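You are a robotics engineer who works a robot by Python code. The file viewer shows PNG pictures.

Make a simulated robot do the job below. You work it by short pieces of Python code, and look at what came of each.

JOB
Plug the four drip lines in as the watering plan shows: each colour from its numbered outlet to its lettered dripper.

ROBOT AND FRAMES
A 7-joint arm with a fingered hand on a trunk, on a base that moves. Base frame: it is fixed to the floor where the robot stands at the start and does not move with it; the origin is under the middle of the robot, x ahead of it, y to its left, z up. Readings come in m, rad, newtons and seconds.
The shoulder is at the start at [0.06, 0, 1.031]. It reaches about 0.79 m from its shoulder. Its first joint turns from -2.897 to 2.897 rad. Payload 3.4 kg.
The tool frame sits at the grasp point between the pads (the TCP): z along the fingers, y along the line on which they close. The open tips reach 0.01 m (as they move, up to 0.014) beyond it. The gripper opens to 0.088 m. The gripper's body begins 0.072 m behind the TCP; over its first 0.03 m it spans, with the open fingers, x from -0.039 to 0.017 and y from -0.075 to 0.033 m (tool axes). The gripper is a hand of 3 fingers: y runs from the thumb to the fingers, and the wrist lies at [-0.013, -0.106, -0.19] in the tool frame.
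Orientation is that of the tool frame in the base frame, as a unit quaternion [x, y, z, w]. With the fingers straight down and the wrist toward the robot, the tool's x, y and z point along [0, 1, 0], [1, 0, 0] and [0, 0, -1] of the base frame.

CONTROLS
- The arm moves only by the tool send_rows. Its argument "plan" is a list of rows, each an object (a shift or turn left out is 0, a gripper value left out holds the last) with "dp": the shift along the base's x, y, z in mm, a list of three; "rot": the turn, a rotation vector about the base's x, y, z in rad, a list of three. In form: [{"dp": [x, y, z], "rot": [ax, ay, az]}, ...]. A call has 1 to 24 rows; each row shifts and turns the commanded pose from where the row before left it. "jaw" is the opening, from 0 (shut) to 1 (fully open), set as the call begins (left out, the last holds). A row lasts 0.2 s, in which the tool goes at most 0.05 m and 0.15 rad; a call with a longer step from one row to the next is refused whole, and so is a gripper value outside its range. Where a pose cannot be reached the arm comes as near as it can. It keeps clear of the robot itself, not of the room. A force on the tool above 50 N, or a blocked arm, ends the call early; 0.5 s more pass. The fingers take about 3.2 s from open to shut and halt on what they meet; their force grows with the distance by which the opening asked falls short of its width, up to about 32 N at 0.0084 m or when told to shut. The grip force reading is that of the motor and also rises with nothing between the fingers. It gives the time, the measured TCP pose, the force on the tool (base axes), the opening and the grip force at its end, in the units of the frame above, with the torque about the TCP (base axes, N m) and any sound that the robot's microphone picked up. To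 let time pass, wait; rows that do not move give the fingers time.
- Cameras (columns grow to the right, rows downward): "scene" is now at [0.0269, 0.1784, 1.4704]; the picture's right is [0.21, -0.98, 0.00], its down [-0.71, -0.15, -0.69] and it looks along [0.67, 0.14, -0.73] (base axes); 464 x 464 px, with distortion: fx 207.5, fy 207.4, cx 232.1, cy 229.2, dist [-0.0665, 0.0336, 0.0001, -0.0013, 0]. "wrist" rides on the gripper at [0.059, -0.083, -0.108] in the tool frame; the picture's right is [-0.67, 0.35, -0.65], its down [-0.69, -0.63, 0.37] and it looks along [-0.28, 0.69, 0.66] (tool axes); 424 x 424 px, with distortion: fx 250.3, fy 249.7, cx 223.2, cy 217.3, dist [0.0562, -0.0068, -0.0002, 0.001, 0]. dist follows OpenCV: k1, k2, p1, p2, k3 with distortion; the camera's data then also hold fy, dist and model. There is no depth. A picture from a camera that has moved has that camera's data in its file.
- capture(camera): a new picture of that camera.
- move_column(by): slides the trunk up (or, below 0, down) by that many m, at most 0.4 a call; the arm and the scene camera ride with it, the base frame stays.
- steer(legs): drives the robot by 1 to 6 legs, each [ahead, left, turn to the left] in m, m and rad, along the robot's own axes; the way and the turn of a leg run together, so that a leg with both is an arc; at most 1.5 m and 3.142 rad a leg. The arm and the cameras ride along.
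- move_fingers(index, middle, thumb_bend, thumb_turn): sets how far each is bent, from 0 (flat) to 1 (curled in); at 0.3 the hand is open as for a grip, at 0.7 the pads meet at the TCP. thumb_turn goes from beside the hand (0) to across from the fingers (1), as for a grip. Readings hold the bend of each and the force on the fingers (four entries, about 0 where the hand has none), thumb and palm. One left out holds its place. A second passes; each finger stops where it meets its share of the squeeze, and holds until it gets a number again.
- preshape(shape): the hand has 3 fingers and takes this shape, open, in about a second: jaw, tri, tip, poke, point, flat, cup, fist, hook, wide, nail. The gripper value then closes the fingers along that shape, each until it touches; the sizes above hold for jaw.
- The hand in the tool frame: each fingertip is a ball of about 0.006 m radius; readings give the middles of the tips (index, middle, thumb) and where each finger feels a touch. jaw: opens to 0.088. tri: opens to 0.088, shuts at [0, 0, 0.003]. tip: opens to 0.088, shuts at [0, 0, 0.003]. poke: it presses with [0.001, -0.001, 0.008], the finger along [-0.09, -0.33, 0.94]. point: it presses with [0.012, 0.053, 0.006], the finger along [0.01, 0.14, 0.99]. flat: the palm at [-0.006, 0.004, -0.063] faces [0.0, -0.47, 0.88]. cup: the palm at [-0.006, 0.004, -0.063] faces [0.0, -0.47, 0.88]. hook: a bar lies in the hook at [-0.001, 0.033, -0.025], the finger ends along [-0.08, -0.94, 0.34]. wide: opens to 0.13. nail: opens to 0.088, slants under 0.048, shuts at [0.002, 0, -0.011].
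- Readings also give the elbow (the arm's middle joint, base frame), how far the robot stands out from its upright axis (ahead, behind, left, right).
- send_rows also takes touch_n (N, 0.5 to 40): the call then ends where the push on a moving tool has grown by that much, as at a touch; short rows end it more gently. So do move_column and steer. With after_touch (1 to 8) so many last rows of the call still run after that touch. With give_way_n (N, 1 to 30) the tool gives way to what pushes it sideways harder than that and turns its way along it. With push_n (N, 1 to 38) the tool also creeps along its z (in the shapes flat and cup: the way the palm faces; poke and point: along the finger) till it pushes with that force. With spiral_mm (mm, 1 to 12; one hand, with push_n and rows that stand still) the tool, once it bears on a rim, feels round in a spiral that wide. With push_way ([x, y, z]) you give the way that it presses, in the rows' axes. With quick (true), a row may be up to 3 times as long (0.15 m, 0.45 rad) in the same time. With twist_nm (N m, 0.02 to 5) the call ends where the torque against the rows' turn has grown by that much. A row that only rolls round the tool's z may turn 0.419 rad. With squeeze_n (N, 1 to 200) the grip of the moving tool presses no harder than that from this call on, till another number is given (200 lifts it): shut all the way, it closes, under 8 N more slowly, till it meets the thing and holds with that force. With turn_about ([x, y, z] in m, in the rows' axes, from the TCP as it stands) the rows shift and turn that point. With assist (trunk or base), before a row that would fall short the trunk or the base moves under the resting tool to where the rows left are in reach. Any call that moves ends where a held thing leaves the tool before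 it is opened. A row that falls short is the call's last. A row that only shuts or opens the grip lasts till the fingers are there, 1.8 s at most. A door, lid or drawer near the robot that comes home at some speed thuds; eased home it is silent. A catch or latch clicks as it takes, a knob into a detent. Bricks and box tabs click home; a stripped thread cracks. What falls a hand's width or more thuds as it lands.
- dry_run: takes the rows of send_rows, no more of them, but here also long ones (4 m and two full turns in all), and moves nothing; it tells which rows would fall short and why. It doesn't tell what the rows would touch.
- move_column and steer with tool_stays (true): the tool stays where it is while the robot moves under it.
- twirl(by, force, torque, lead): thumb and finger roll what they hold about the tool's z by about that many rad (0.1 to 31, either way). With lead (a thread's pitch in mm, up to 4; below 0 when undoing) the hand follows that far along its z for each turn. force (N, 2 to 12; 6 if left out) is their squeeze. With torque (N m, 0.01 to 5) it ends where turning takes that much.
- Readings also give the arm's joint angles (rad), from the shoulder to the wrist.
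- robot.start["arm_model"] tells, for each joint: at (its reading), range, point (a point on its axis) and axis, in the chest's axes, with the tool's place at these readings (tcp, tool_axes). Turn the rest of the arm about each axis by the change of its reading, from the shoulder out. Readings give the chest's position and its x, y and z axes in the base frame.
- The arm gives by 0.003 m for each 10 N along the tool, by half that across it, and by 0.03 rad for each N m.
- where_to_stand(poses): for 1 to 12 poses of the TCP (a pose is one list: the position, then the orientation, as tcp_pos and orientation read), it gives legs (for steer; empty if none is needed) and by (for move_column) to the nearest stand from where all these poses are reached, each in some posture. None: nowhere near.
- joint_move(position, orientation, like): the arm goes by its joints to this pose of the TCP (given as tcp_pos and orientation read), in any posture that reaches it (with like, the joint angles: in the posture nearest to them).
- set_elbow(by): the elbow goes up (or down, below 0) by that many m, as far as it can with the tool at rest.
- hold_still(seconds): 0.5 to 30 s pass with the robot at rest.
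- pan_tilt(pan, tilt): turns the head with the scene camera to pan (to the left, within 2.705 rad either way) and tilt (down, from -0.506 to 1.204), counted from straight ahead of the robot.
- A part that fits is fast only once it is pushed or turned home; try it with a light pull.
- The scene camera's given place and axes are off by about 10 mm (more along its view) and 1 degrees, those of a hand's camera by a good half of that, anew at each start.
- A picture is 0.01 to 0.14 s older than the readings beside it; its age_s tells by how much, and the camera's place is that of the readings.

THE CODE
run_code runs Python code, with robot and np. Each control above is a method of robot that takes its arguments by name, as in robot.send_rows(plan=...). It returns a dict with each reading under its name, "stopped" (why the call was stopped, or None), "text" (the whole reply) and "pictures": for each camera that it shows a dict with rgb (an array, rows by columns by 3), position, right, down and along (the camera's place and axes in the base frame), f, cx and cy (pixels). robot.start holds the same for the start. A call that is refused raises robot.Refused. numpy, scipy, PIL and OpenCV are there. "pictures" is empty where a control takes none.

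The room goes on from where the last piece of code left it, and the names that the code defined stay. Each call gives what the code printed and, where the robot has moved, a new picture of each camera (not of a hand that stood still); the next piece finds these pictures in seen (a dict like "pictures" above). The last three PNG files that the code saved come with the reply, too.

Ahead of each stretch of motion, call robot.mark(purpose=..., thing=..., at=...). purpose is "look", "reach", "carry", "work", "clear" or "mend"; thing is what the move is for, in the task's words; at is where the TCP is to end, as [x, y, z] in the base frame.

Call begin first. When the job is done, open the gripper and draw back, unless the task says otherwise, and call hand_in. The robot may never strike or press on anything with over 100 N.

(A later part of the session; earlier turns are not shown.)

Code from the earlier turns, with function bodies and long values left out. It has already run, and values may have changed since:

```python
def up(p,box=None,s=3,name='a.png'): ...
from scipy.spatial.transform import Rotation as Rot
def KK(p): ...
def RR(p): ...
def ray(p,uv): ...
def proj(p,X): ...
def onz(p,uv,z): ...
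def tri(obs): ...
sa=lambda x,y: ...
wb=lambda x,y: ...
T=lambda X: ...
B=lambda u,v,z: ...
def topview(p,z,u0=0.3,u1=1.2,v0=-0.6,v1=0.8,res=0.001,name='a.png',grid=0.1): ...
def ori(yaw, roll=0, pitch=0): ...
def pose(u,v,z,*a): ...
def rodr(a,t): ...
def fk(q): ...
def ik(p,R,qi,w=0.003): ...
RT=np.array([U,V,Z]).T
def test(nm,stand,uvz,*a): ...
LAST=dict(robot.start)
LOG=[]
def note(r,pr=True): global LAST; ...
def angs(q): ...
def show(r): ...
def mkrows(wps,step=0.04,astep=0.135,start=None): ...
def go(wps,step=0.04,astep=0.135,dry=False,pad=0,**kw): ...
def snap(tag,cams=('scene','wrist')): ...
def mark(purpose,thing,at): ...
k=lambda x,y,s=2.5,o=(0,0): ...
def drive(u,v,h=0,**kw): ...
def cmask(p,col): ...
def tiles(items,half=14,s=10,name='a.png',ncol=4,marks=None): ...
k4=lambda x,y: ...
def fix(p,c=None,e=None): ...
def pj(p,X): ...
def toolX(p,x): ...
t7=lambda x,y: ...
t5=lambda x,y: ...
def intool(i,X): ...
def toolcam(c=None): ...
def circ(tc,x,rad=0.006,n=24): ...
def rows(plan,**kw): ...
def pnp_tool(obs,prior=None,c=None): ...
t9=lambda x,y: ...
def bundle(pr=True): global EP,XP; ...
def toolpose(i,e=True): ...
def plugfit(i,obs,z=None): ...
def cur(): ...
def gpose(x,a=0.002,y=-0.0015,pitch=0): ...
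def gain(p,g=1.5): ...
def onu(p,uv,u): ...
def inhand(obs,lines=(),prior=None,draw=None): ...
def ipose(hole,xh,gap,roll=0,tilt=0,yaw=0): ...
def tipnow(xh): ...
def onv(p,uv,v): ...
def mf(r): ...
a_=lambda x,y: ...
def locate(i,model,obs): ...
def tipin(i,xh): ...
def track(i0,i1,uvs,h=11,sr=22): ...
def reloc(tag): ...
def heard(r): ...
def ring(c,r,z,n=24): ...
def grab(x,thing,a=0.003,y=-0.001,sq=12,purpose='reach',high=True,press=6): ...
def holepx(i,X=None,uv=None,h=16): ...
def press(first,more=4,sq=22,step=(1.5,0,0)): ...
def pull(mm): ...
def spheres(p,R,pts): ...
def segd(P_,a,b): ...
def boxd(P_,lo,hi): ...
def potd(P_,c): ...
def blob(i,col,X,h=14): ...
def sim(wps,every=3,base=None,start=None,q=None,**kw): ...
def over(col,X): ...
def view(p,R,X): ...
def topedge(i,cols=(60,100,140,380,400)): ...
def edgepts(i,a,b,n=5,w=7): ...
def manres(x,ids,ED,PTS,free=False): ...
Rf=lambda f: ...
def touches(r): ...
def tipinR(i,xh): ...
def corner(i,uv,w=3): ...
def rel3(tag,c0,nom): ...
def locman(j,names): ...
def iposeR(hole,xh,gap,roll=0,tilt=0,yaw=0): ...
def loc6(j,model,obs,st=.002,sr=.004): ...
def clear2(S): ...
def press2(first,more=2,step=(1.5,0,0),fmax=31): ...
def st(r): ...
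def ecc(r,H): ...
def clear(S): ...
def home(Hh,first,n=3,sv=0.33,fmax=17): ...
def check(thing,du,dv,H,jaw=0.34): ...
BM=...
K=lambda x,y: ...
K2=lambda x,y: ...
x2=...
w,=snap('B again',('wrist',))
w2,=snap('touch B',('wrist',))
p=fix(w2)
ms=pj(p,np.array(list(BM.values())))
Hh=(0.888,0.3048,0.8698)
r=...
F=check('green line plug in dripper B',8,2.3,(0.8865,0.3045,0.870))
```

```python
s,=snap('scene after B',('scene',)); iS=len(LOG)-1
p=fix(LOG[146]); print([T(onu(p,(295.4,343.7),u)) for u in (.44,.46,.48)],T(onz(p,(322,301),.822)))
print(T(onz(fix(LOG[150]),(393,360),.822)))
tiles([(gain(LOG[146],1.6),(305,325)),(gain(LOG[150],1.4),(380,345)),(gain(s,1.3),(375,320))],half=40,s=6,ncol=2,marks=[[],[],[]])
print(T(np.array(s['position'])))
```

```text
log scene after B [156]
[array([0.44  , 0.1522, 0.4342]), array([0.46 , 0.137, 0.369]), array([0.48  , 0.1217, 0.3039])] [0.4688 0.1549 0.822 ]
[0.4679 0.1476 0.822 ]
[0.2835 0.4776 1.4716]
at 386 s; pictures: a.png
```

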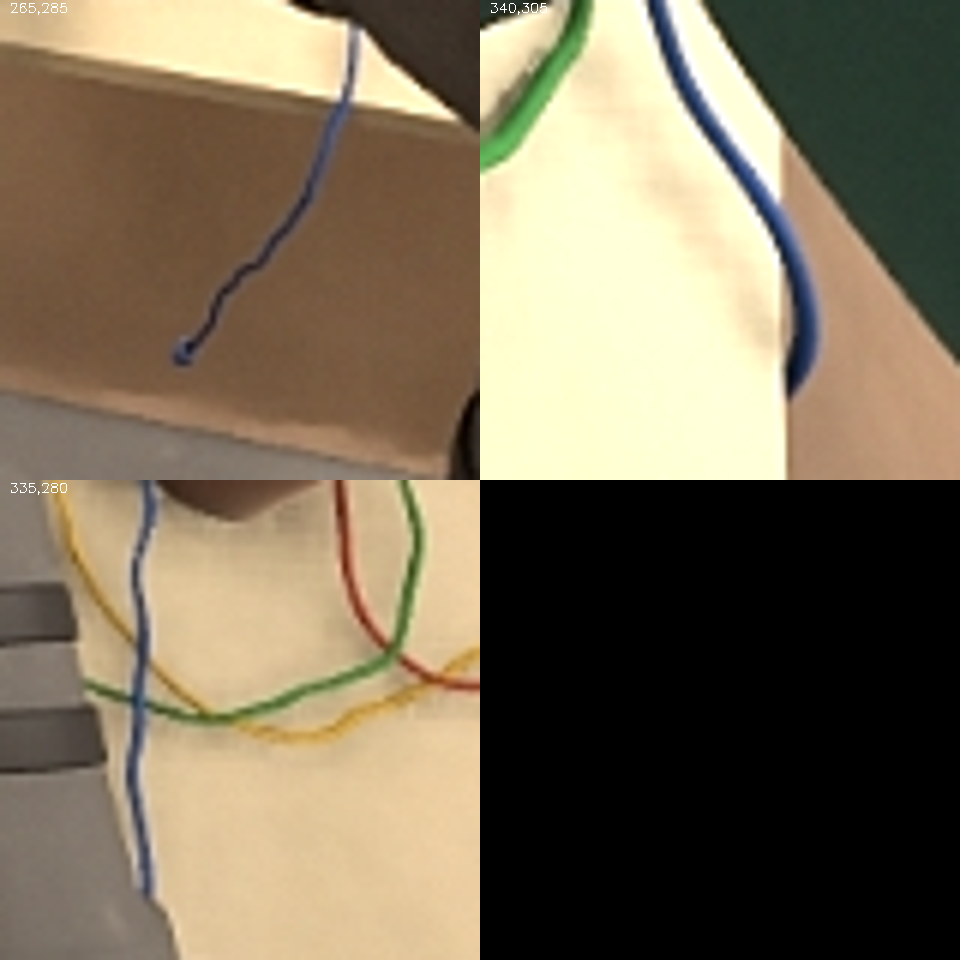

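```python
def sim2(wps,cu,start,q,every=3,**kw):
    p,R=start; c=B(*cu); C=RT; rs=mkrows(wps,start=(p,R),**kw); best={}
    for j,row in enumerate(rs):
        p=p+np.array(row['dp'])/1000; R=Rot.from_rotvec(row['rot'])*R
        q,e=ik(C.T@(p-c),C.T@R.as_matrix(),q,w=0.0001); pts=fk(q)[2]@C.T+c; S=spheres(p,R,pts); cl=clear(S); P_=S[:,:3]
        cl['table']=(boxd(P_,(.466,-.5,.79),(1.1,.65,.82))-S[:,3]).min()
        cl['shelf']=(boxd(P_,(cu[0]-.2,cu[1]-.2,cu[2]-.3),(cu[0]+.18,cu[1]+.22,cu[2]-.17))-S[:,3]).min()
        cl['base']=(boxd(P_,(cu[0]-.28,cu[1]-.27,0),(cu[0]+.28,cu[1]+.27,.35))-S[:,3]).min()
        for n in cl: best[n]=min(best.get(n,(999,0)),(round(cl[n]*1000),j))
        if j%every==0 or j==len(rs)-1: print(j,T(p).round(3),'e%.3f'%e,q.round(2),'elb',T(pts[3]).round(2),'umax %.3f'%(P_[:,0]+S[:,3]).max(),{n:round(v*1000) for n,v in cl.items() if v<.04})
    print({n:v for n,v in best.items() if v[0]<100}); return p,R,q
p0,R0=cur(); q=np.array(LAST['joint angles'])
W1=[(p0+B(-.007,.002,.025),R0),(B(.82,.305,.915),ori(15,0,2)),(B(.74,.30,.915),ori(50,0,-15)),(B(.665,.29,.905),ori(82,0,-38))]
p1,R1,q1=sim2(W1,(.2527,.3006,1.032),(p0,R0),q,step=.03,astep=.13)
d=B(-.2727,.02,-.23); cu=(-.02,.3206,.802)
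W2=[(B(.41,.29,.56),ori(88,0,-65)),(B(.44,.23,.46),ori(90,0,-90)),(B(.44,.155,.46),ori(90,0,-90))]
p2,R2,q2=sim2(W2,cu,(p1+d,R1),q1,step=.03,astep=.13)
W3=[(B(.42,.28,.51),ori(90,0,-66)),(B(.39,.40,.66),ori(85,0,-25))]
p3,R3,q3=sim2(W3,cu,(p2,R2),q2,step=.03,astep=.13)
W4=[(B(.45,.42,.905),ori(60,0,-8)),(B(.51,.42,.905),ori(30,0,0))]
p4,R4,q4=sim2(W4,(-.02,.3206,1.032),(p3+[0,0,.23],R3),q3,step=.03,astep=.13)
W5=[(B(.83,.445,.885),ori(8,6,2)),(B(.873,.452,.872),ori(0,10,4.5))]
p5,R5,q5=sim2(W5,(.257,.325,1.032),(p4+B(.277,.005,0),R4),q4,step=.03,astep=.13)
```

```text
0 [0.868 0.304 0.887] e0.000 [-0.28  0.98 -0.15  0.95 -0.55  1.32  1.95] elb [0.54 0.36 1.15] umax 0.943 {'plants': 24, 'B': 5}
3 [0.812 0.305 0.915] e0.000 [-0.3   0.61 -0.1   1.48 -0.68  1.09  1.82] elb [0.48 0.35 1.23] umax 0.865 {}
6 [0.767 0.302 0.915] e0.000 [-0.3   0.43 -0.06  1.76 -0.81  0.97  1.6 ] elb [0.45 0.34 1.25] umax 0.806 {}
9 [0.726 0.299 0.915] e0.000 [-0.31  0.29 -0.03  1.99 -0.96  0.89  1.41] elb [0.42 0.33 1.27] umax 0.772 {}
12 [0.685 0.293 0.909] e0.000 [-0.37  0.17 -0.01  2.23 -1.21  0.86  1.37] elb [0.39 0.33 1.28] umax 0.728 {}
14 [0.665 0.29  0.905] e0.000 [-0.4   0.12  0.    2.36 -1.33  0.85  1.35] elb [0.37 0.32 1.29] umax 0.708 {}
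{'man': (73, 0), 'plants': (24, 0), 'B': (5, 0), 'A': (47, 0), 'table': (55, 0)}
0 [0.394 0.31  0.66 ] e0.000 [-0.42  0.2   0.01  2.35 -1.4   0.89  1.42] elb [0.12 0.35 1.05] umax 0.437 {}
3 [0.407 0.294 0.575] e0.000 [-0.53  0.73 -0.04  2.18 -1.64  1.12  1.65] elb [0.21 0.42 0.97] umax 0.450 {}
6 [0.428 0.266 0.495] e0.000 [-0.55  1.24 -0.11  1.84 -1.68  1.29  1.65] elb [0.26 0.45 0.85] umax 0.471 {}
9 [0.44  0.199 0.46 ] e0.000 [-0.48  1.54 -0.22  1.61 -1.75  1.36  1.62] elb [0.28 0.43 0.78] umax 0.482 {}
11 [0.44  0.155 0.46 ] e0.000 [-0.41  1.56 -0.27  1.64 -1.83  1.32  1.69] elb [0.28 0.41 0.77] umax 0.482 {}
{'table': (57, 0), 'shelf': (95, 8), 'base': (81, 8)}
0 [0.438 0.168 0.463] e0.000 [-0.42  1.51 -0.24  1.68 -1.84  1.32  1.7 ] elb [0.28 0.42 0.79] umax 0.480 {}
3 [0.426 0.246 0.491] e0.000 [-0.46  1.2  -0.09  1.92 -1.8   1.25  1.74] elb [0.27 0.43 0.87] umax 0.468 {}
6 [0.413 0.314 0.537] e0.000 [-0.46  0.84  0.04  2.12 -1.72  1.11  1.75] elb [0.23 0.42 0.95] umax 0.455 {}
9 [0.4   0.367 0.6  ] e0.000 [-0.42  0.45  0.15  2.26 -1.51  0.92  1.66] elb [0.17 0.38 1.02] umax 0.442 {}
12 [0.39 0.4  0.66] e0.000 [-0.4   0.15  0.17  2.31 -1.22  0.77  1.46] elb [0.1  0.35 1.05] umax 0.432 {}
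{'table': (57, 12), 'base': (83, 0)}
0 [0.397 0.403 0.893] e0.000 [-0.4   0.16  0.16  2.27 -1.18  0.78  1.47] elb [0.11 0.35 1.28] umax 0.438 {}
3 [0.437 0.419 0.904] e0.000 [-0.39  0.26  0.12  2.05 -0.99  0.82  1.56] elb [0.13 0.36 1.28] umax 0.478 {}
6 [0.477 0.42  0.905] e0.000 [-0.39  0.41  0.07  1.83 -0.87  0.93  1.74] elb [0.16 0.37 1.26] umax 0.514 {}
9 [0.51  0.42  0.905] e0.000 [-0.4   0.56  0.04  1.59 -0.77  1.08  1.89] elb [0.19 0.39 1.24] umax 0.542 {}
{'table': (73, 5)}
0 [0.79  0.428 0.903] e0.000 [-0.41  0.59  0.03  1.54 -0.74  1.11  1.92] elb [0.48 0.39 1.23] umax 0.828 {}
3 [0.834 0.446 0.884] e0.000 [-0.38  0.9   0.03  1.06 -0.56  1.35  2.04] elb [0.53 0.41 1.17] umax 0.903 {'A': 37}
5 [0.873 0.452 0.872] e0.000 [-0.35  1.17  0.04  0.6  -0.5   1.5   2.04] elb [0.56 0.41 1.1 ] umax 0.948 {'plants': 25, 'A': 0}
{'plants': (25, 5), 'B': (86, 5), 'A': (0, 5), 'table': (40, 5)}
at 386 s; pictures: none, as the robot has not moved
```

```python
mark('mend','blue line, left plug (slid over the table edge and hangs there)',B(.44,.152,.46))
r=go(W1,step=.03,astep=.13,jaw=0.42)
r=drive(-0.02,0.32)
s,w=snap('stepped back'); up(gain(s,1.5),(150,130,450,400),3,'b.png')
```

```text
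>> joints allow a turn about the tool's z of: [3.142, -0.524]
t 389.8 stop None | tcp uvz [0.6643 0.291  0.9055] yaw,roll,pitch [ 82.3   0.2 -37.9] F [-0.1 -0.7 -0.6] w 0.0372 g 0.1 ff [0.1, 0.1, 0.0, 0.1, 0.0, 0.1]
   q [-0.482, 0.117, -0.082, 2.36, -1.319, 0.843, 1.342] elb [0.372 0.326 1.288] base [0.2528 0.3006] -0.1 chest z 1.032
t 391.9 stop None | tcp uvz [0.3914 0.3108 0.9056] yaw,roll,pitch [ 82.3   0.1 -37.9] F [-1.4 -0.7  0.3] w 0.0372 g 0.0 ff [0.0, 0.0, 0.1, 0.0, 0.1, 0.0]
   q [-0.482, 0.117, -0.082, 2.358, -1.318, 0.843, 1.34] elb [0.101 0.344 1.287] base [-0.0196  0.3197] 0.1 chest z 1.033
log stepped back [157, 158]
at 392 s; pictures: scene, wrist, b.png
```

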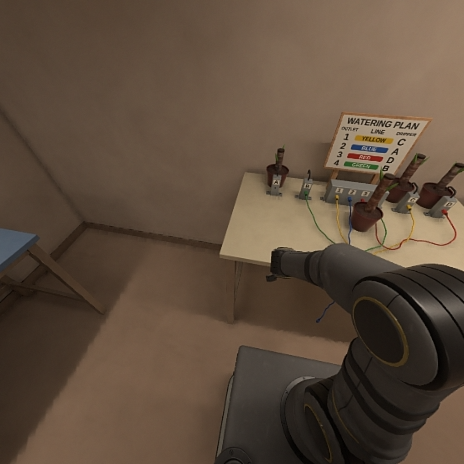

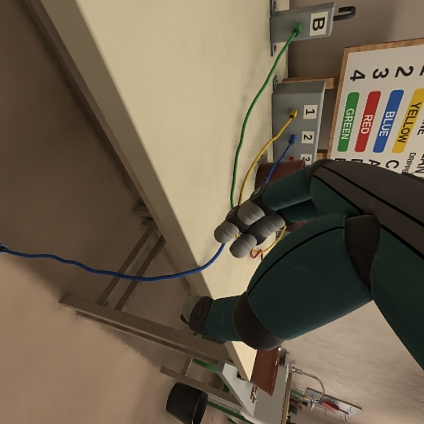

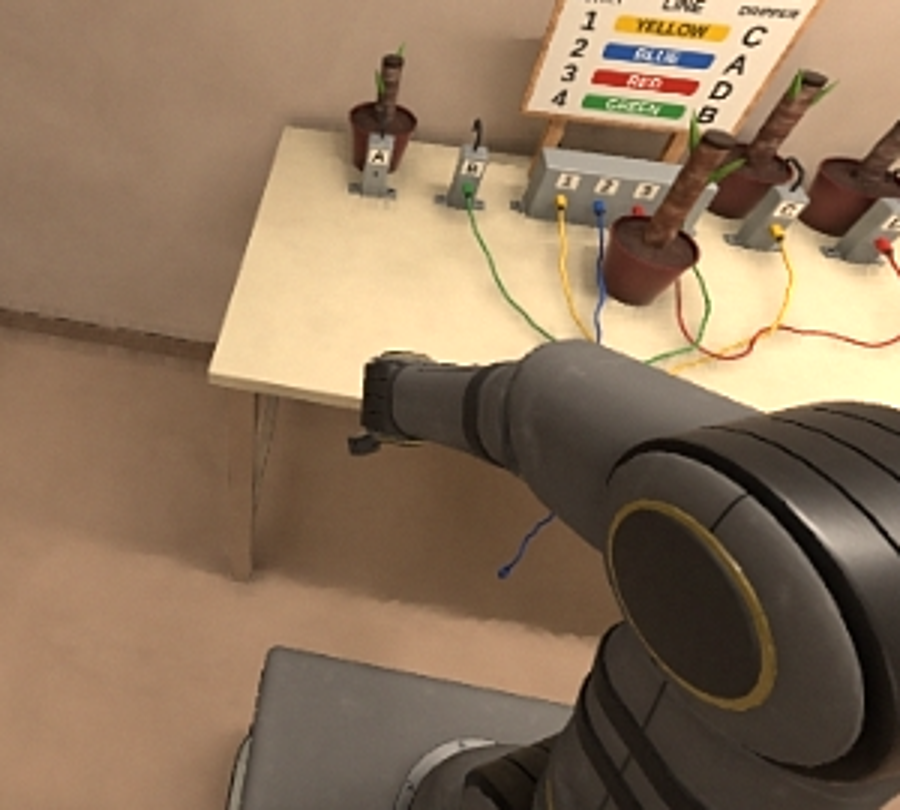

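```python
P_,e=tri([(fix(LOG[146]),(295.0,343.2)),(fix(LOG[157]),(317.7,320.3)),(fix(LOG[158]),(-2,247.5))]); print(T(P_),e)
r=note(robot.move_column(by=-0.23))
s,w=snap('lowered'); c=pj(fix(w),P_)[0]; print(c)
tiles([(gain(w,1.8),c),(gain(s,1.8),pj(fix(s),P_)[0])],half=30,s=8,ncol=2)
```

```text
[0.4208 0.169  0.4998] [0.0009, 0.0012, 0.0007]
t 395.2 stop None | tcp uvz [0.3909 0.3116 0.6773] yaw,roll,pitch [ 82.3   0.2 -37.9] F [-0.2  0.4  0.5] w 0.0372 g 0.1 ff [0.1, 0.0, 0.0, 0.1, 0.1, 0.0]
   q [-0.489, 0.113, -0.089, 2.36, -1.314, 0.843, 1.335] elb [0.1   0.344 1.056] base [-0.0194  0.3197] 0.1 chest z 0.802
log lowered [159, 160]
[116.5987 278.1981]
at 395 s; pictures: scene, wrist, a.png
```

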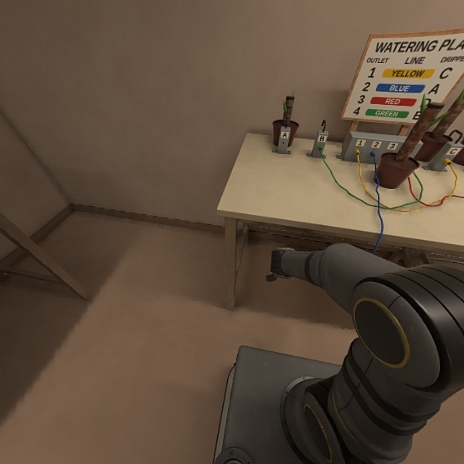

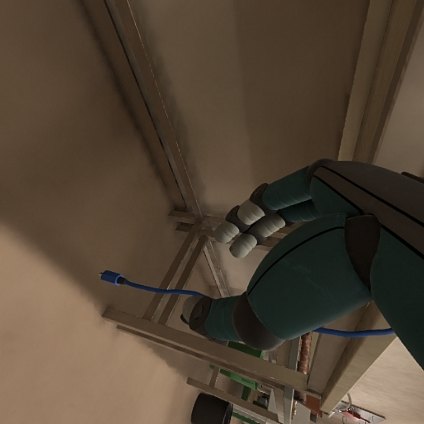

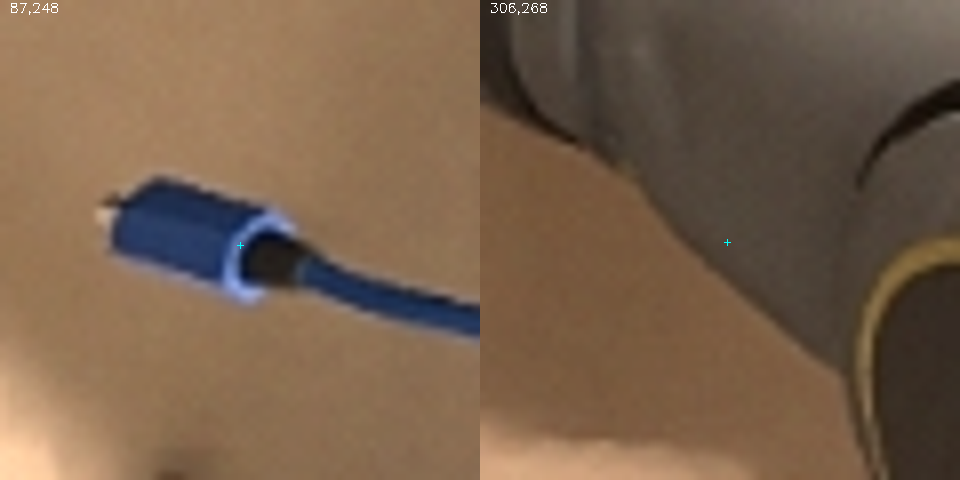

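```python
P_,e=tri([(fix(LOG[146]),(295.0,343.4)),(fix(LOG[157]),(317.4,320.6)),(fix(LOG[160]),(111.3,277))]); c=T(P_); print(c,e)
Pb,e=tri([(fix(LOG[158]),(6,249.5)),(fix(LOG[160]),k(305,267,8,(87,248)))]); print(T(Pb),e)
W2=[(B(.405,.285,.575),ori(88,0,-65)),(B(c[0],c[1]+.05,c[2]+.004),ori(90,0,-90))]
sim2(W2,(-.0194,.3197,.802),cur(),np.array(LAST['joint angles']),step=.03,astep=.13,every=5)
mark('reach','blue line, left plug (hanging over the table edge)',P_)
r=go(W2,step=.03,astep=.13)
s,w=snap('beside blue'); cc=pj(fix(w),P_)[0]; print(cc,T(cur()[0]))
tiles([(gain(w,1.8),cc),(gain(LOG[160],1.8),(111,277))],half=30,s=8,ncol=2,marks=[[cc],[]])
```

```text
[0.4223 0.1672 0.4901] [0.0014, 0.0003, 0.0012]
[0.4232 0.1613 0.5065] [0.0004, 0.0004]
0 [0.392 0.309 0.664] e0.000 [-0.5   0.18 -0.08  2.36 -1.38  0.88  1.4 ] elb [0.11 0.36 1.05] umax 0.435 {}
5 [0.411 0.265 0.541] e0.000 [-0.6   1.02 -0.14  2.05 -1.66  1.23  1.67] elb [0.24 0.45 0.91] umax 0.454 {}
8 [0.422 0.217 0.494] e0.000 [-0.56  1.41 -0.21  1.79 -1.7   1.37  1.64] elb [0.27 0.45 0.81] umax 0.464 {}
{'table': (56, 0), 'shelf': (91, 8), 'base': (88, 8)}
  >> joints allow a turn about the tool's z of: [1.396, -2.793]
t 397.5 stop None | tcp uvz [0.4238 0.2204 0.4926] yaw,roll,pitch [ 59.3 -30.7 -89.8] F [-0.7 -0.   0.5] w 0.0372 g 0.0 ff [0.1, 0.0, 0.1, 0.1, 0.1, 0.0]
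   q [-0.593, 1.419, -0.237, 1.773, -1.669, 1.34, 1.641] elb [0.259 0.459 0.808] base [-0.0194  0.3197] 0.1 chest z 0.8021
log beside blue [161, 162]
[166.6835 283.9648] [0.4225 0.2186 0.4928]
at 398 s; pictures: scene, wrist, a.png
```

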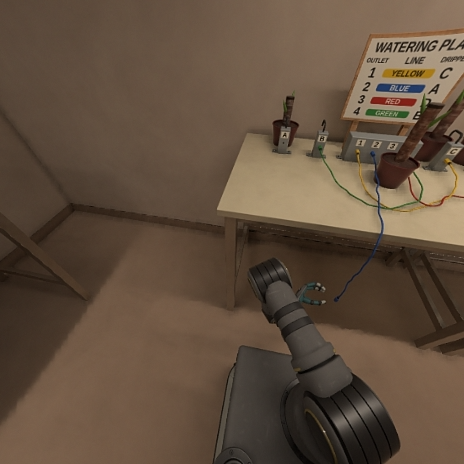

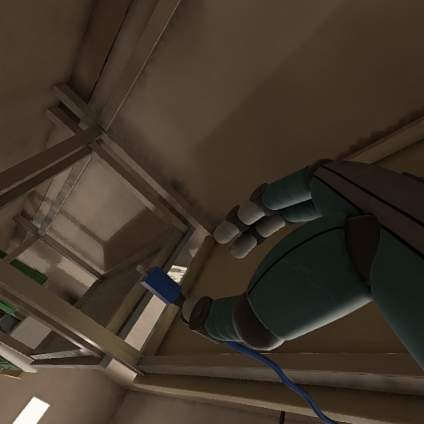

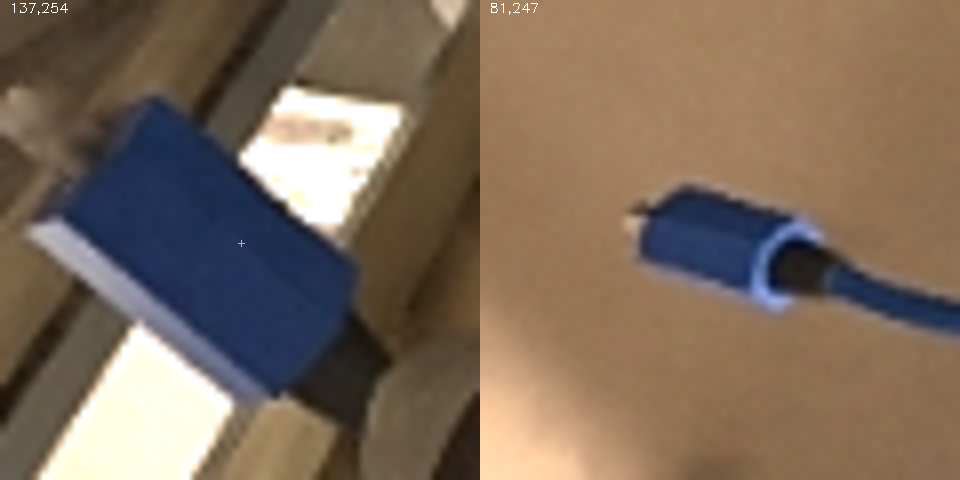

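```python
Ka=lambda x,y:k(x,y,8,(137,254)); Kb=lambda x,y:k(x-480,y,8,(81,247))
Pf,e1=tri([(fix(LOG[162]),Ka(92,164)),(fix(LOG[160]),Kb(665,222))]); Pr,e2=tri([(fix(LOG[162]),Ka(302,337)),(fix(LOG[160]),Kb(785,264))])
ax=(Pf-Pr); print(T(Pf),T(Pr),e1,e2,np.linalg.norm(ax),T(ax/np.linalg.norm(ax)))
Pc=(Pf+Pr)/2; p0,R0=toolpose(162,False); print(T(Pc),R0.inv().apply(Pc-p0))
w2,=snap('beside blue 2',('wrist',))
sp=fix(LOG[161]); tp=np.array([p0+R0.apply(np.array(t)) for t in r['fingertips']])
tiles([(gain(LOG[162],3.2),(160,284)),(gain(w2,3.2),(160,284)),(gain(LOG[161],1.8),(328,295))],half=28,s=8,ncol=2,marks=[[],[],pj(sp,np.vstack([tp,[Pf,Pr]]))])
```

```text
[0.4213 0.1658 0.476 ] [0.421  0.1646 0.5002] [0.001, 0.001] [0.0004, 0.0004] 0.024274540620984695 [ 0.0149  0.0488 -0.9987]
[0.4211 0.1652 0.4881] [ 0.0046 -0.0013  0.0534]
log beside blue 2 [163]
at 398 s; pictures: a.png
```

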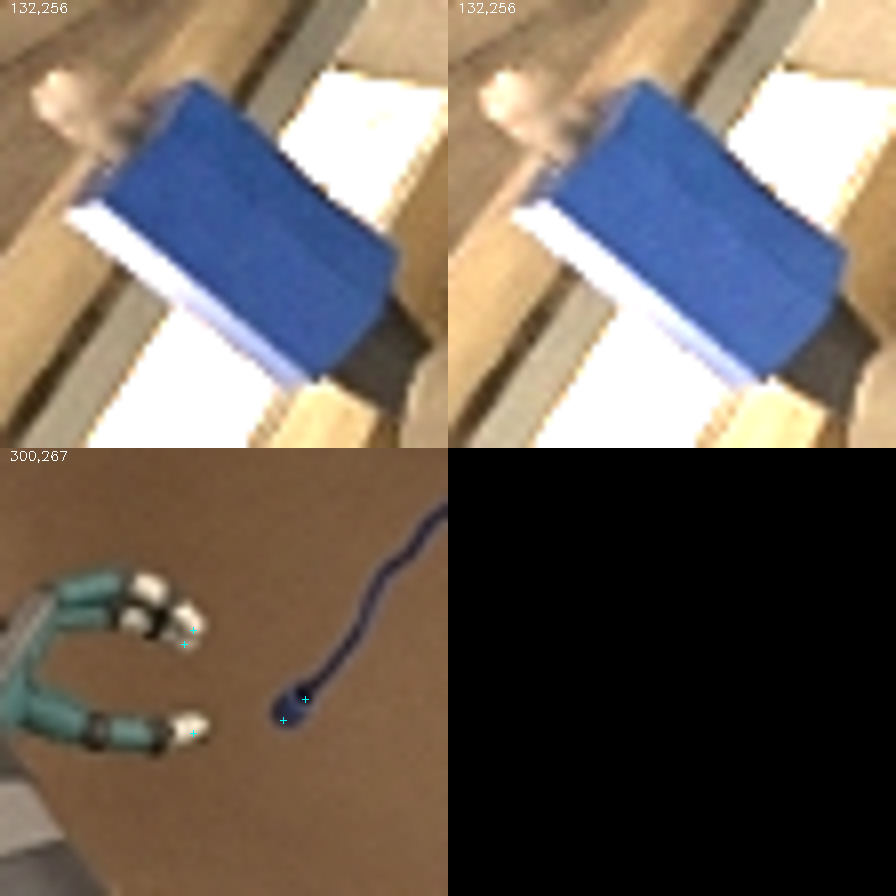

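```python
Rg=ori(90,0,-86); g=Pc-Rg.apply([.004,-.0012,.0027])
r=go([(g,Rg)],step=0.016,astep=0.05,jaw=0.33)
w,=snap('round blue',('wrist',)); i=len(LOG)-1; p0,R0=toolpose(i,False); print(T(p0),T(g),R0.inv().apply(Pc-p0))
tiles([(gain(w,3.0),(210,262))],half=45,s=10,ncol=1,marks=[pj(fix(w),np.array([Pf,Pr]))])
```

```text
>> joints allow a turn about the tool's z of: [1.745, -2.967]
t 399.5 stop None | tcp uvz [0.4223 0.1675 0.4923] yaw,roll,pitch [ 95.7   5.6 -86.1] F [ 0.8 -0.4 -0.3] w 0.0275 g 0.1 ff [0.0, 0.0, 0.0, 0.1, 0.0, 0.0]
   q [-0.527, 1.396, -0.321, 1.864, -1.799, 1.225, 1.782] elb [0.275 0.441 0.814] base [-0.0194  0.3197] 0.1 chest z 0.8021
log round blue [164]
[0.4218 0.1665 0.492 ] [0.4223 0.1676 0.4923] [ 0.0038 -0.0006  0.0015]
at 400 s; pictures: scene, wrist, a.png
```

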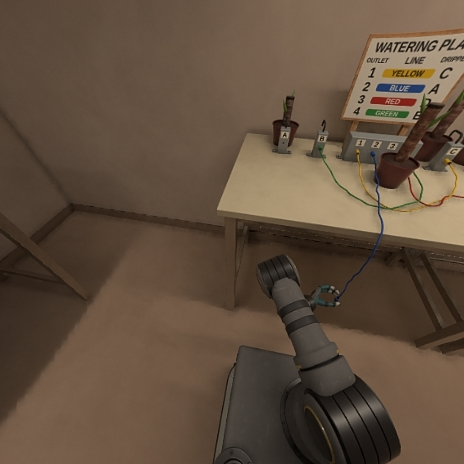

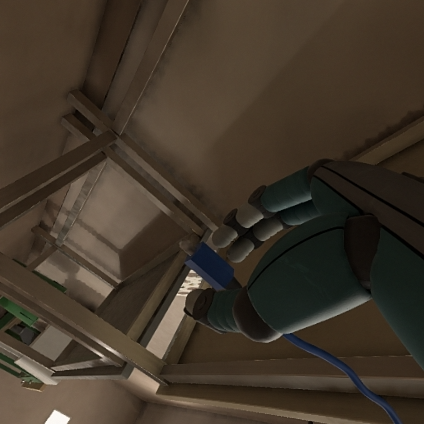

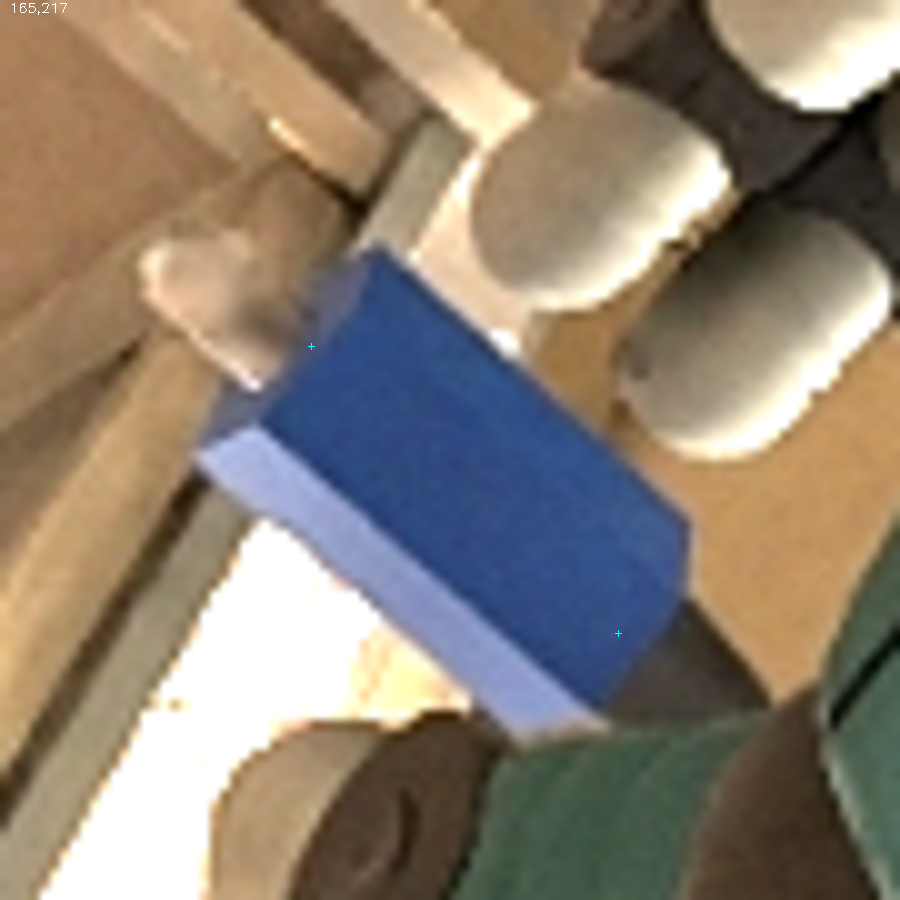

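```python
K=lambda x,y:k(x,y,10,(165,217))
x2=inhand({0:K(378,242),2:K(256,424),3:K(192,458),8:K(692,522),4:K(688,594),5:K(600,714),'t':K(160,250)},[((3,6),K(505,735))],None)
if abs(x2[2]-.0025)<.003:
    r=rows([(0,0,0)]*5,jaw=0,squeeze_n=13); st(r)
    w,=snap('closed blue L',('wrist',)); tiles([(gain(w,3.0),(210,262))],half=45,s=10,ncol=1,marks=[[]])
```

```text
centre [ 5.4 -2.2  0.7] rpy [-32.   -4.7   1.4] sd [0.4 0.6 0.8] [1.4 1.5 1. ] tip [25.1 -1.7  2.3] res [-1.  -0.5  0.  -0.8 -1.5  0.6 -0.3 -0.1  0.3  0.9 -0.   0.2  1.8  0.5  0.7]
  >> mean force: [0.03, 0.16, -0.24]
  >> touch: [[0.0051, 0.0058, 0.0025], [-0.0095, 0.0056, 0.0026], [0.0001, -0.0065, 0.0015]]
t 401.5 stop None | tcp uvz [0.4222 0.168  0.492 ] yaw,roll,pitch [ 95.7   5.6 -86.1] F [-0.1  0.8  0.3] w 0.0107 g 13.5 ff [7.0, 4.3, 0.0, 0.0, 11.3, 0.1]
   q [-0.527, 1.398, -0.321, 1.864, -1.798, 1.225, 1.782] elb [0.275 0.441 0.814] base [-0.0194  0.3197] 0.1 chest z 0.8021
   F [-0.1  0.8  0.3] M [-0.01  0.04  0.  ] [[0.0035, 0.0098, 0.0033], [-0.0085, 0.0101, 0.0027], [0.0002, -0.01, 0.0021]] [0.4216 0.1669 0.4917] []
log closed blue L [165]
at 402 s; pictures: scene, wrist, a.png
```

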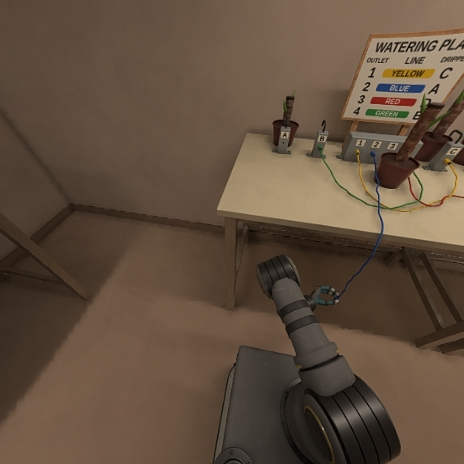

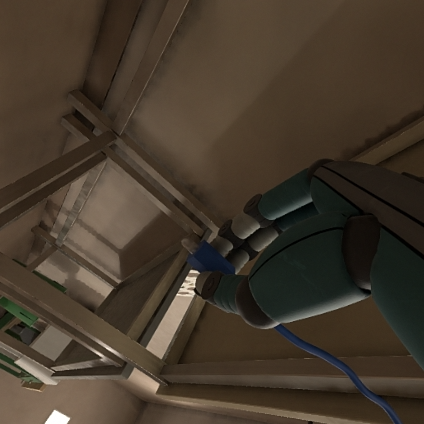

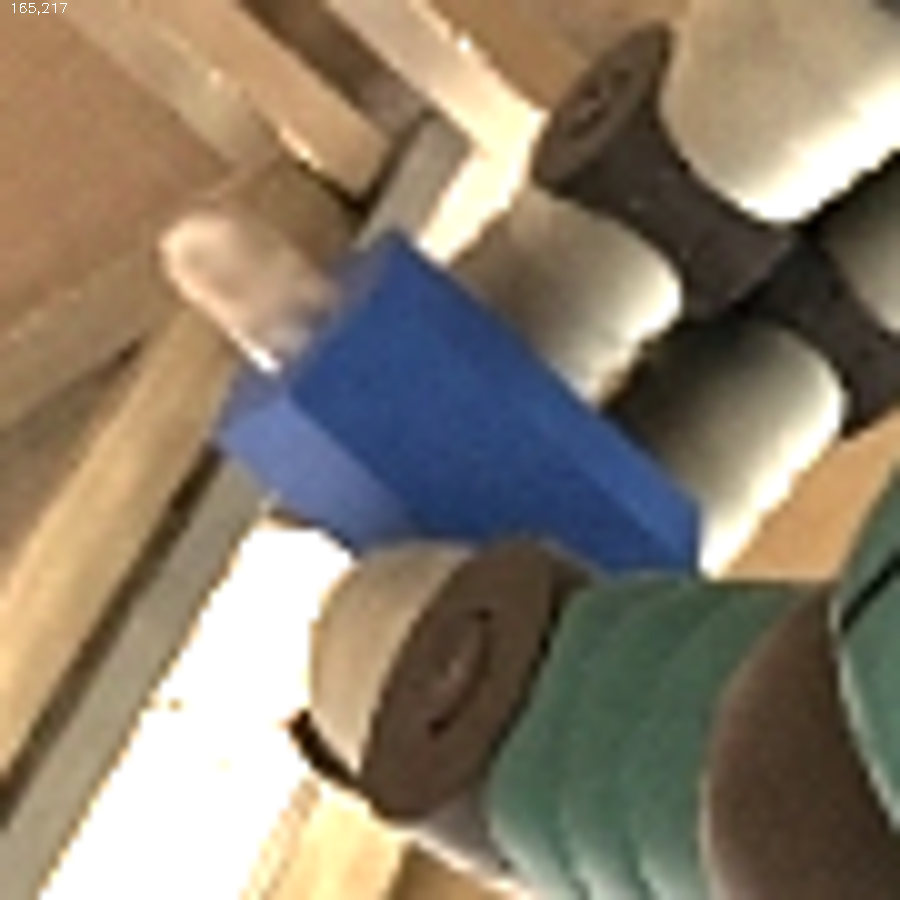

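```python
W3=[(B(.415,.275,.535),ori(90,0,-62)),(B(.39,.42,.675),ori(85,0,-22))]
sim2(W3,(-.0194,.3197,.802),cur(),np.array(LAST['joint angles']),step=.028,astep=.12,every=5)
mark('carry','blue line plug to dripper A',B(.85,.452,.872))
r=go(W3,step=.028,astep=.12); st(r)
s,w=snap('blue swung')
if r['grasp_force']>8 and r['gripper_width']>.004 and T(cur()[0])[0]<.40:
    r=note(robot.move_column(by=0.23)); st(r)
    s,w=snap('blue up'); tiles([(gain(w,2.0),(210,262))],half=45,s=8,ncol=1,marks=[[]]); up(gain(s,1.4),(150,130,450,400),3,'b.png')
```

```text
0 [0.421 0.18  0.495] e0.000 [-0.54  1.34 -0.29  1.91 -1.8   1.22  1.79] elb [0.27 0.44 0.83] umax 0.463 {}
5 [0.412 0.301 0.551] e0.000 [-0.55  0.77 -0.08  2.19 -1.7   1.02  1.76] elb [0.22 0.42 0.97] umax 0.454 {}
10 [0.396 0.397 0.643] e0.000 [-0.53  0.24  0.05  2.28 -1.29  0.8   1.52] elb [0.12 0.37 1.05] umax 0.438 {}
12 [0.39  0.42  0.675] e0.000 [-0.53  0.11  0.07  2.27 -1.11  0.76  1.4 ] elb [0.09 0.35 1.06] umax 0.432 {}
{'table': (48, 12), 'shelf': (95, 0), 'base': (98, 0)}
  >> touch: [[0.005, 0.0073, 0.0026], [-0.0093, 0.0064, 0.004], [-0.0002, -0.006, 0.0026]]
  >> joints allow a turn about the tool's z of: [2.793, -0.349]
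t 404.6 stop None | tcp uvz [0.3916 0.4216 0.6724] yaw,roll,pitch [ 84.9  -0.  -22. ] F [-0.2  0.8  0.1] w 0.011 g 13.3 ff [7.3, 4.2, 0.0, 0.0, 11.5, 0.1]
   q [-0.538, 0.126, 0.056, 2.258, -1.11, 0.761, 1.401] elb [0.099 0.355 1.056] base [-0.0194  0.3197] 0.1 chest z 0.8021
   F [-0.2  0.8  0.1] M [0.04 0.01 0.02] [[0.0035, 0.0098, 0.0033], [-0.0085, 0.0101, 0.0027], [0.0002, -0.01, 0.0021]] [0.3925 0.4193 0.6741] []
log blue swung [166, 167]
t 407.9 stop None | tcp uvz [0.3929 0.422  0.9029] yaw,roll,pitch [ 84.8   0.  -21.9] F [0.1 1.  0.5] w 0.0102 g 12.7 ff [6.5, 4.3, 0.1, 0.0, 10.9, 0.0]
   q [-0.504, 0.127, 0.089, 2.258, -1.115, 0.763, 1.405] elb [0.097 0.355 1.287] base [-0.0194  0.3197] 0.1 chest z 1.0322
   F [0.1 1.  0.5] M [0.02 0.   0.  ] [[0.0035, 0.0098, 0.0033], [-0.0085, 0.0101, 0.0027], [0.0002, -0.01, 0.0021]] [0.3924 0.4203 0.9019] []
log blue up [168, 169]
at 408 s; pictures: scene, wrist, a.png, b.png
```

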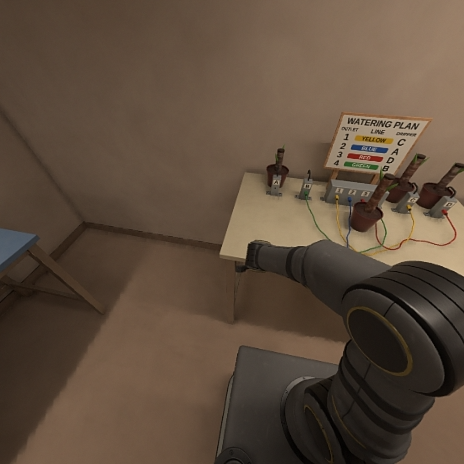

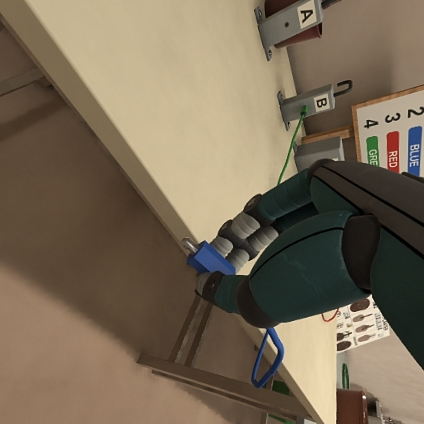

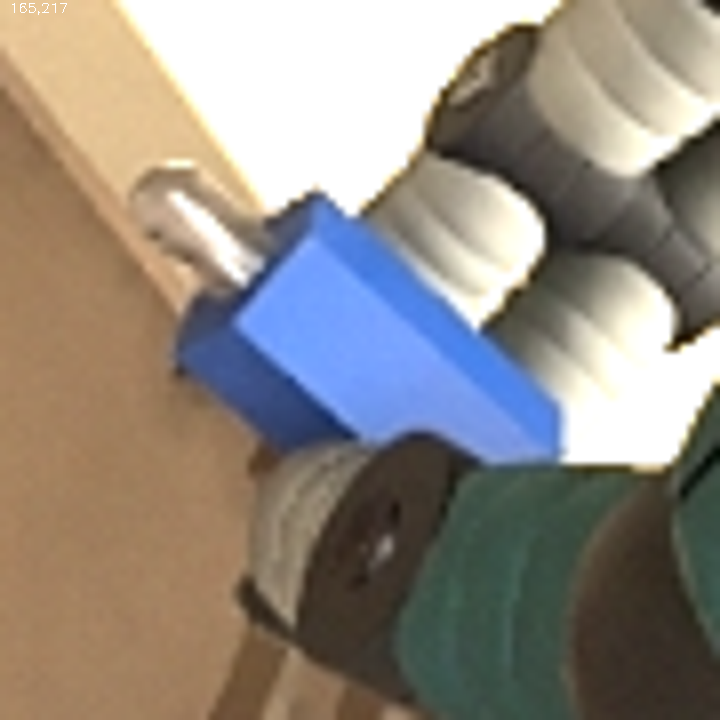

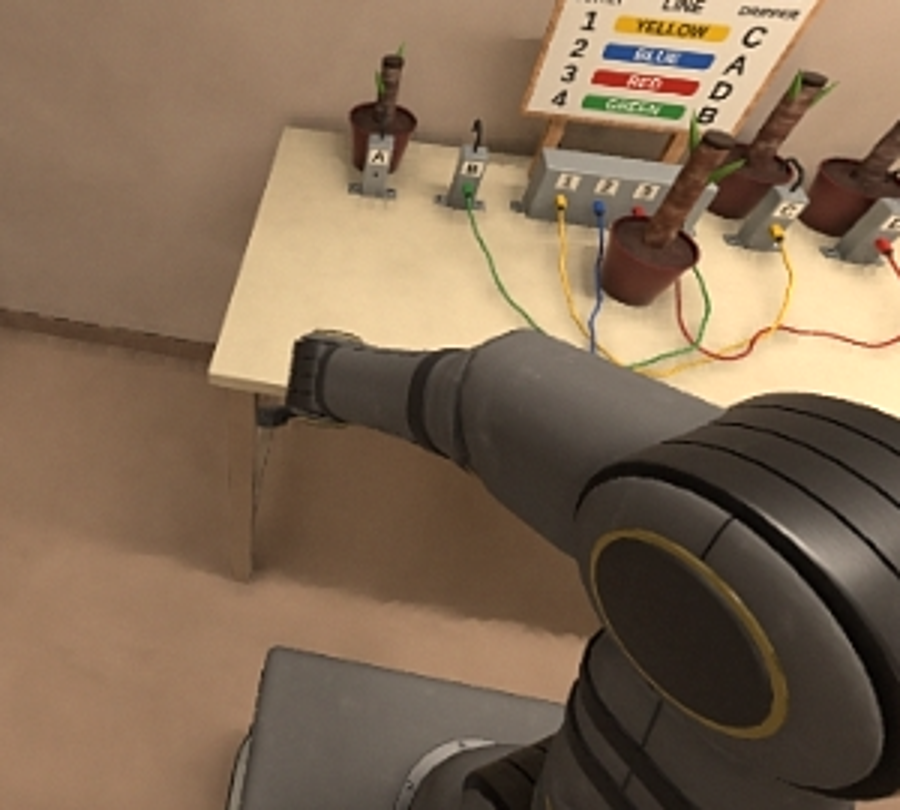

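```python
K=lambda x,y:k(x,y,8,(165,217))
xh=inhand({0:K(318,188),1:K(314,232),2:K(233,321),3:K(174,354),8:K(558,402),4:K(556,455),'t':K(150,180)},[((3,6),K(275,448)),((2,5),K(360,435))],{1:(-.0003,.0006)})
print([T(onz(fix(LOG[161]),q,0)) for q in ((226,307),(234,308))],[T(onu(fix(LOG[161]),q,.49)) for q in ((225,222),(237,222))])
for stn in ((.252,.305,1.032),(.257,.31,1.032),(.257,.32,1.032)):
    for rl in (10,14,18): test('A roll %d'%rl,stn,(.875,.454,.872),0,rl,4.5)
up(gain(LOG[161],1.5),(200,80,340,320),4,'b.png')
```

```text
centre [ 4.7 -0.   1.5] rpy [-29.4  -1.   -0.1] sd [0.3 0.4 0.6] [1.2 1.1 0.8] tip [24.5 -0.   1.8] res [-0.6 -2.2 -1.  -0.5  0.1  0.1 -1.5 -0.1 -1.  -0.1  1.4  1.6  1.9  2.1  0.3  0.3  0.5]
[array([0.5116, 0.6291, 0.    ]), array([0.5152, 0.5799, 0.    ])] [array([0.49  , 0.6171, 0.748 ]), array([0.49  , 0.5759, 0.7562])]
A roll 10 (0.252, 0.305, 1.032) err 0.0035 q [-0.39  1.36 -0.01  0.24 -0.46  1.64  1.99] elb [0.555 0.404 1.052] wr [0.843 0.524 1.076] d 0.575
A roll 14 (0.252, 0.305, 1.032) err 0.0002 q [-0.37  1.35 -0.    0.25 -0.4   1.63  1.97] elb [0.557 0.398 1.055] wr [0.847 0.511 1.08 ] d 0.575
A roll 18 (0.252, 0.305, 1.032) err 0.0000 q [-0.35  1.21 -0.    0.49 -0.33  1.49  1.99] elb [0.554 0.391 1.092] wr [0.847 0.497 1.084] d 0.571
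A roll 10 (0.257, 0.31, 1.032) err 0.0000 q [-0.39  1.29 -0.    0.38 -0.46  1.6   2.01] elb [0.558 0.407 1.071] wr [0.847 0.526 1.076] d 0.574
A roll 14 (0.257, 0.31, 1.032) err 0.0000 q [-0.37  1.19 -0.    0.54 -0.4   1.5   2.02] elb [0.556 0.4   1.096] wr [0.847 0.511 1.08 ] d 0.569
A roll 18 (0.257, 0.31, 1.032) err 0.0000 q [-0.34  1.13 -0.    0.63 -0.34  1.43  2.  ] elb [0.554 0.393 1.111] wr [0.847 0.497 1.084] d 0.564
A roll 10 (0.257, 0.32, 1.032) err 0.0000 q [-0.37  1.22 -0.    0.51 -0.46  1.54  2.02] elb [0.557 0.412 1.09 ] wr [0.847 0.526 1.076] d 0.570
A roll 14 (0.257, 0.32, 1.032) err 0.0000 q [-0.35  1.15 -0.    0.61 -0.4   1.47  2.01] elb [0.555 0.405 1.106] wr [0.847 0.511 1.08 ] d 0.565
A roll 18 (0.257, 0.32, 1.032) err 0.0000 q [-0.33  1.1  -0.    0.69 -0.34  1.41  2.  ] elb [0.553 0.398 1.119] wr [0.847 0.497 1.084] d 0.561
at 408 s; pictures: b.png
```

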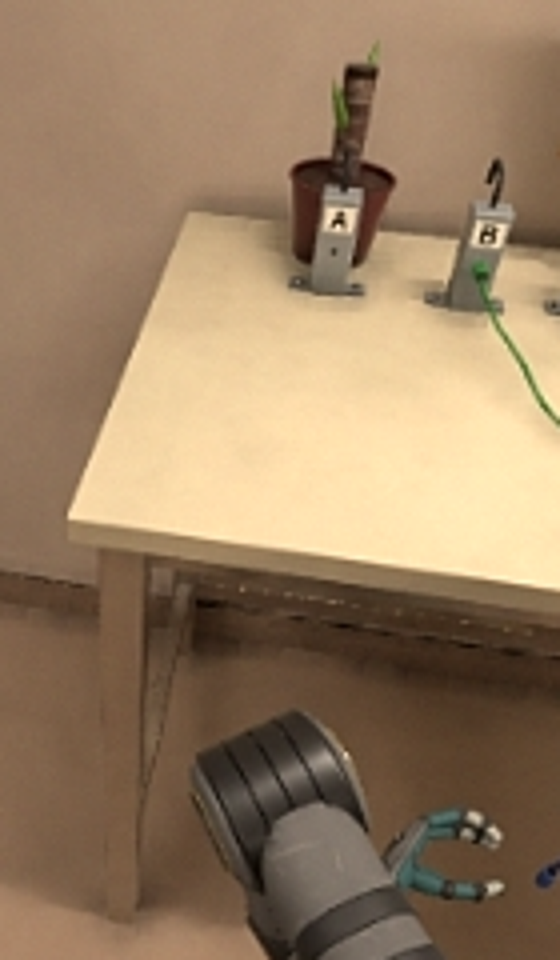

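```python
Pl,e=tri([(fix(LOG[161]),(282.8,100)),(fix(LOG[108]),(168.8,173.8)),(fix(LOG[114]),(202.2,177.8))]); print('leaf tip',T(Pl),e)
Ps,e=tri([(fix(LOG[161]),(289.8,96.3)),(fix(LOG[108]),(176.7,169.5)),(fix(LOG[114]),(210.5,173.2))]); print('stem top',T(Ps),e)
W4=[(B(.45,.43,.91),ori(58,0,-8)),(B(.505,.435,.905),ori(22,4,0))]
r=go(W4,step=.025,astep=.12); st(r)
r=drive(0.261,0.305); st(r)
s,w=snap('toward A'); i=len(LOG)-1; tiles([(gain(w,1.6),(210,262))],half=45,s=8,ncol=1,marks=[[]]); up(gain(s,1.3),(170,130,464,400),3,'b.png')
```

```text
leaf tip [0.976  0.4801 1.0083] [0.0015, 0.0013, 0.0014]
stem top [1.0017 0.453  1.0174] [0.0021, 0.0008, 0.0013]
  >> touch: [[0.0059, 0.0071, 0.0032], [-0.0086, 0.0062, 0.0043], [0.0001, -0.0062, 0.002]]
  >> joints allow a turn about the tool's z of: [1.047, -3.665]
t 410.7 stop None | tcp uvz [0.5058 0.436  0.9064] yaw,roll,pitch [22.4  4.2  0.4] F [ 0.4 -0.1  0.1] w 0.0092 g 13.2 ff [6.8, 3.9, 0.0, 0.1, 10.6, 0.0]
   q [-0.44, 0.6, -0.007, 1.494, -0.63, 1.155, 1.913] elb [0.197 0.394 1.23 ] base [-0.0194  0.3197] 0.1 chest z 1.0321
   F [ 0.4 -0.1  0.1] M [ 0.06 -0.02  0.  ] [[0.0035, 0.0098, 0.0033], [-0.0107, 0.0099, 0.0048], [0.0002, -0.01, 0.0021]] [0.505  0.4348 0.9056] []
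  >> touch: [[0.0051, 0.0076, 0.0032], [-0.0095, 0.0063, 0.0034], [-0.0009, -0.006, 0.0023]]
t 412.7 stop None | tcp uvz [0.7866 0.4175 0.9061] yaw,roll,pitch [22.1  3.9  0.6] F [-0.2  0.1 -0.2] w 0.0092 g 13.0 ff [7.1, 3.6, 0.0, 0.1, 10.7, 0.0]
   q [-0.44, 0.599, -0.007, 1.494, -0.632, 1.154, 1.913] elb [0.478 0.378 1.227] base [0.2606 0.3052] 0.0 chest z 1.0307
   F [-0.2  0.1 -0.2] M [0.04 0.01 0.02] [[0.0035, 0.0098, 0.0033], [-0.0107, 0.0099, 0.0048], [0.0002, -0.01, 0.0021]] [0.7866 0.4157 0.9069] []
log toward A [170, 171]
at 413 s; pictures: scene, wrist, a.png, b.png
```

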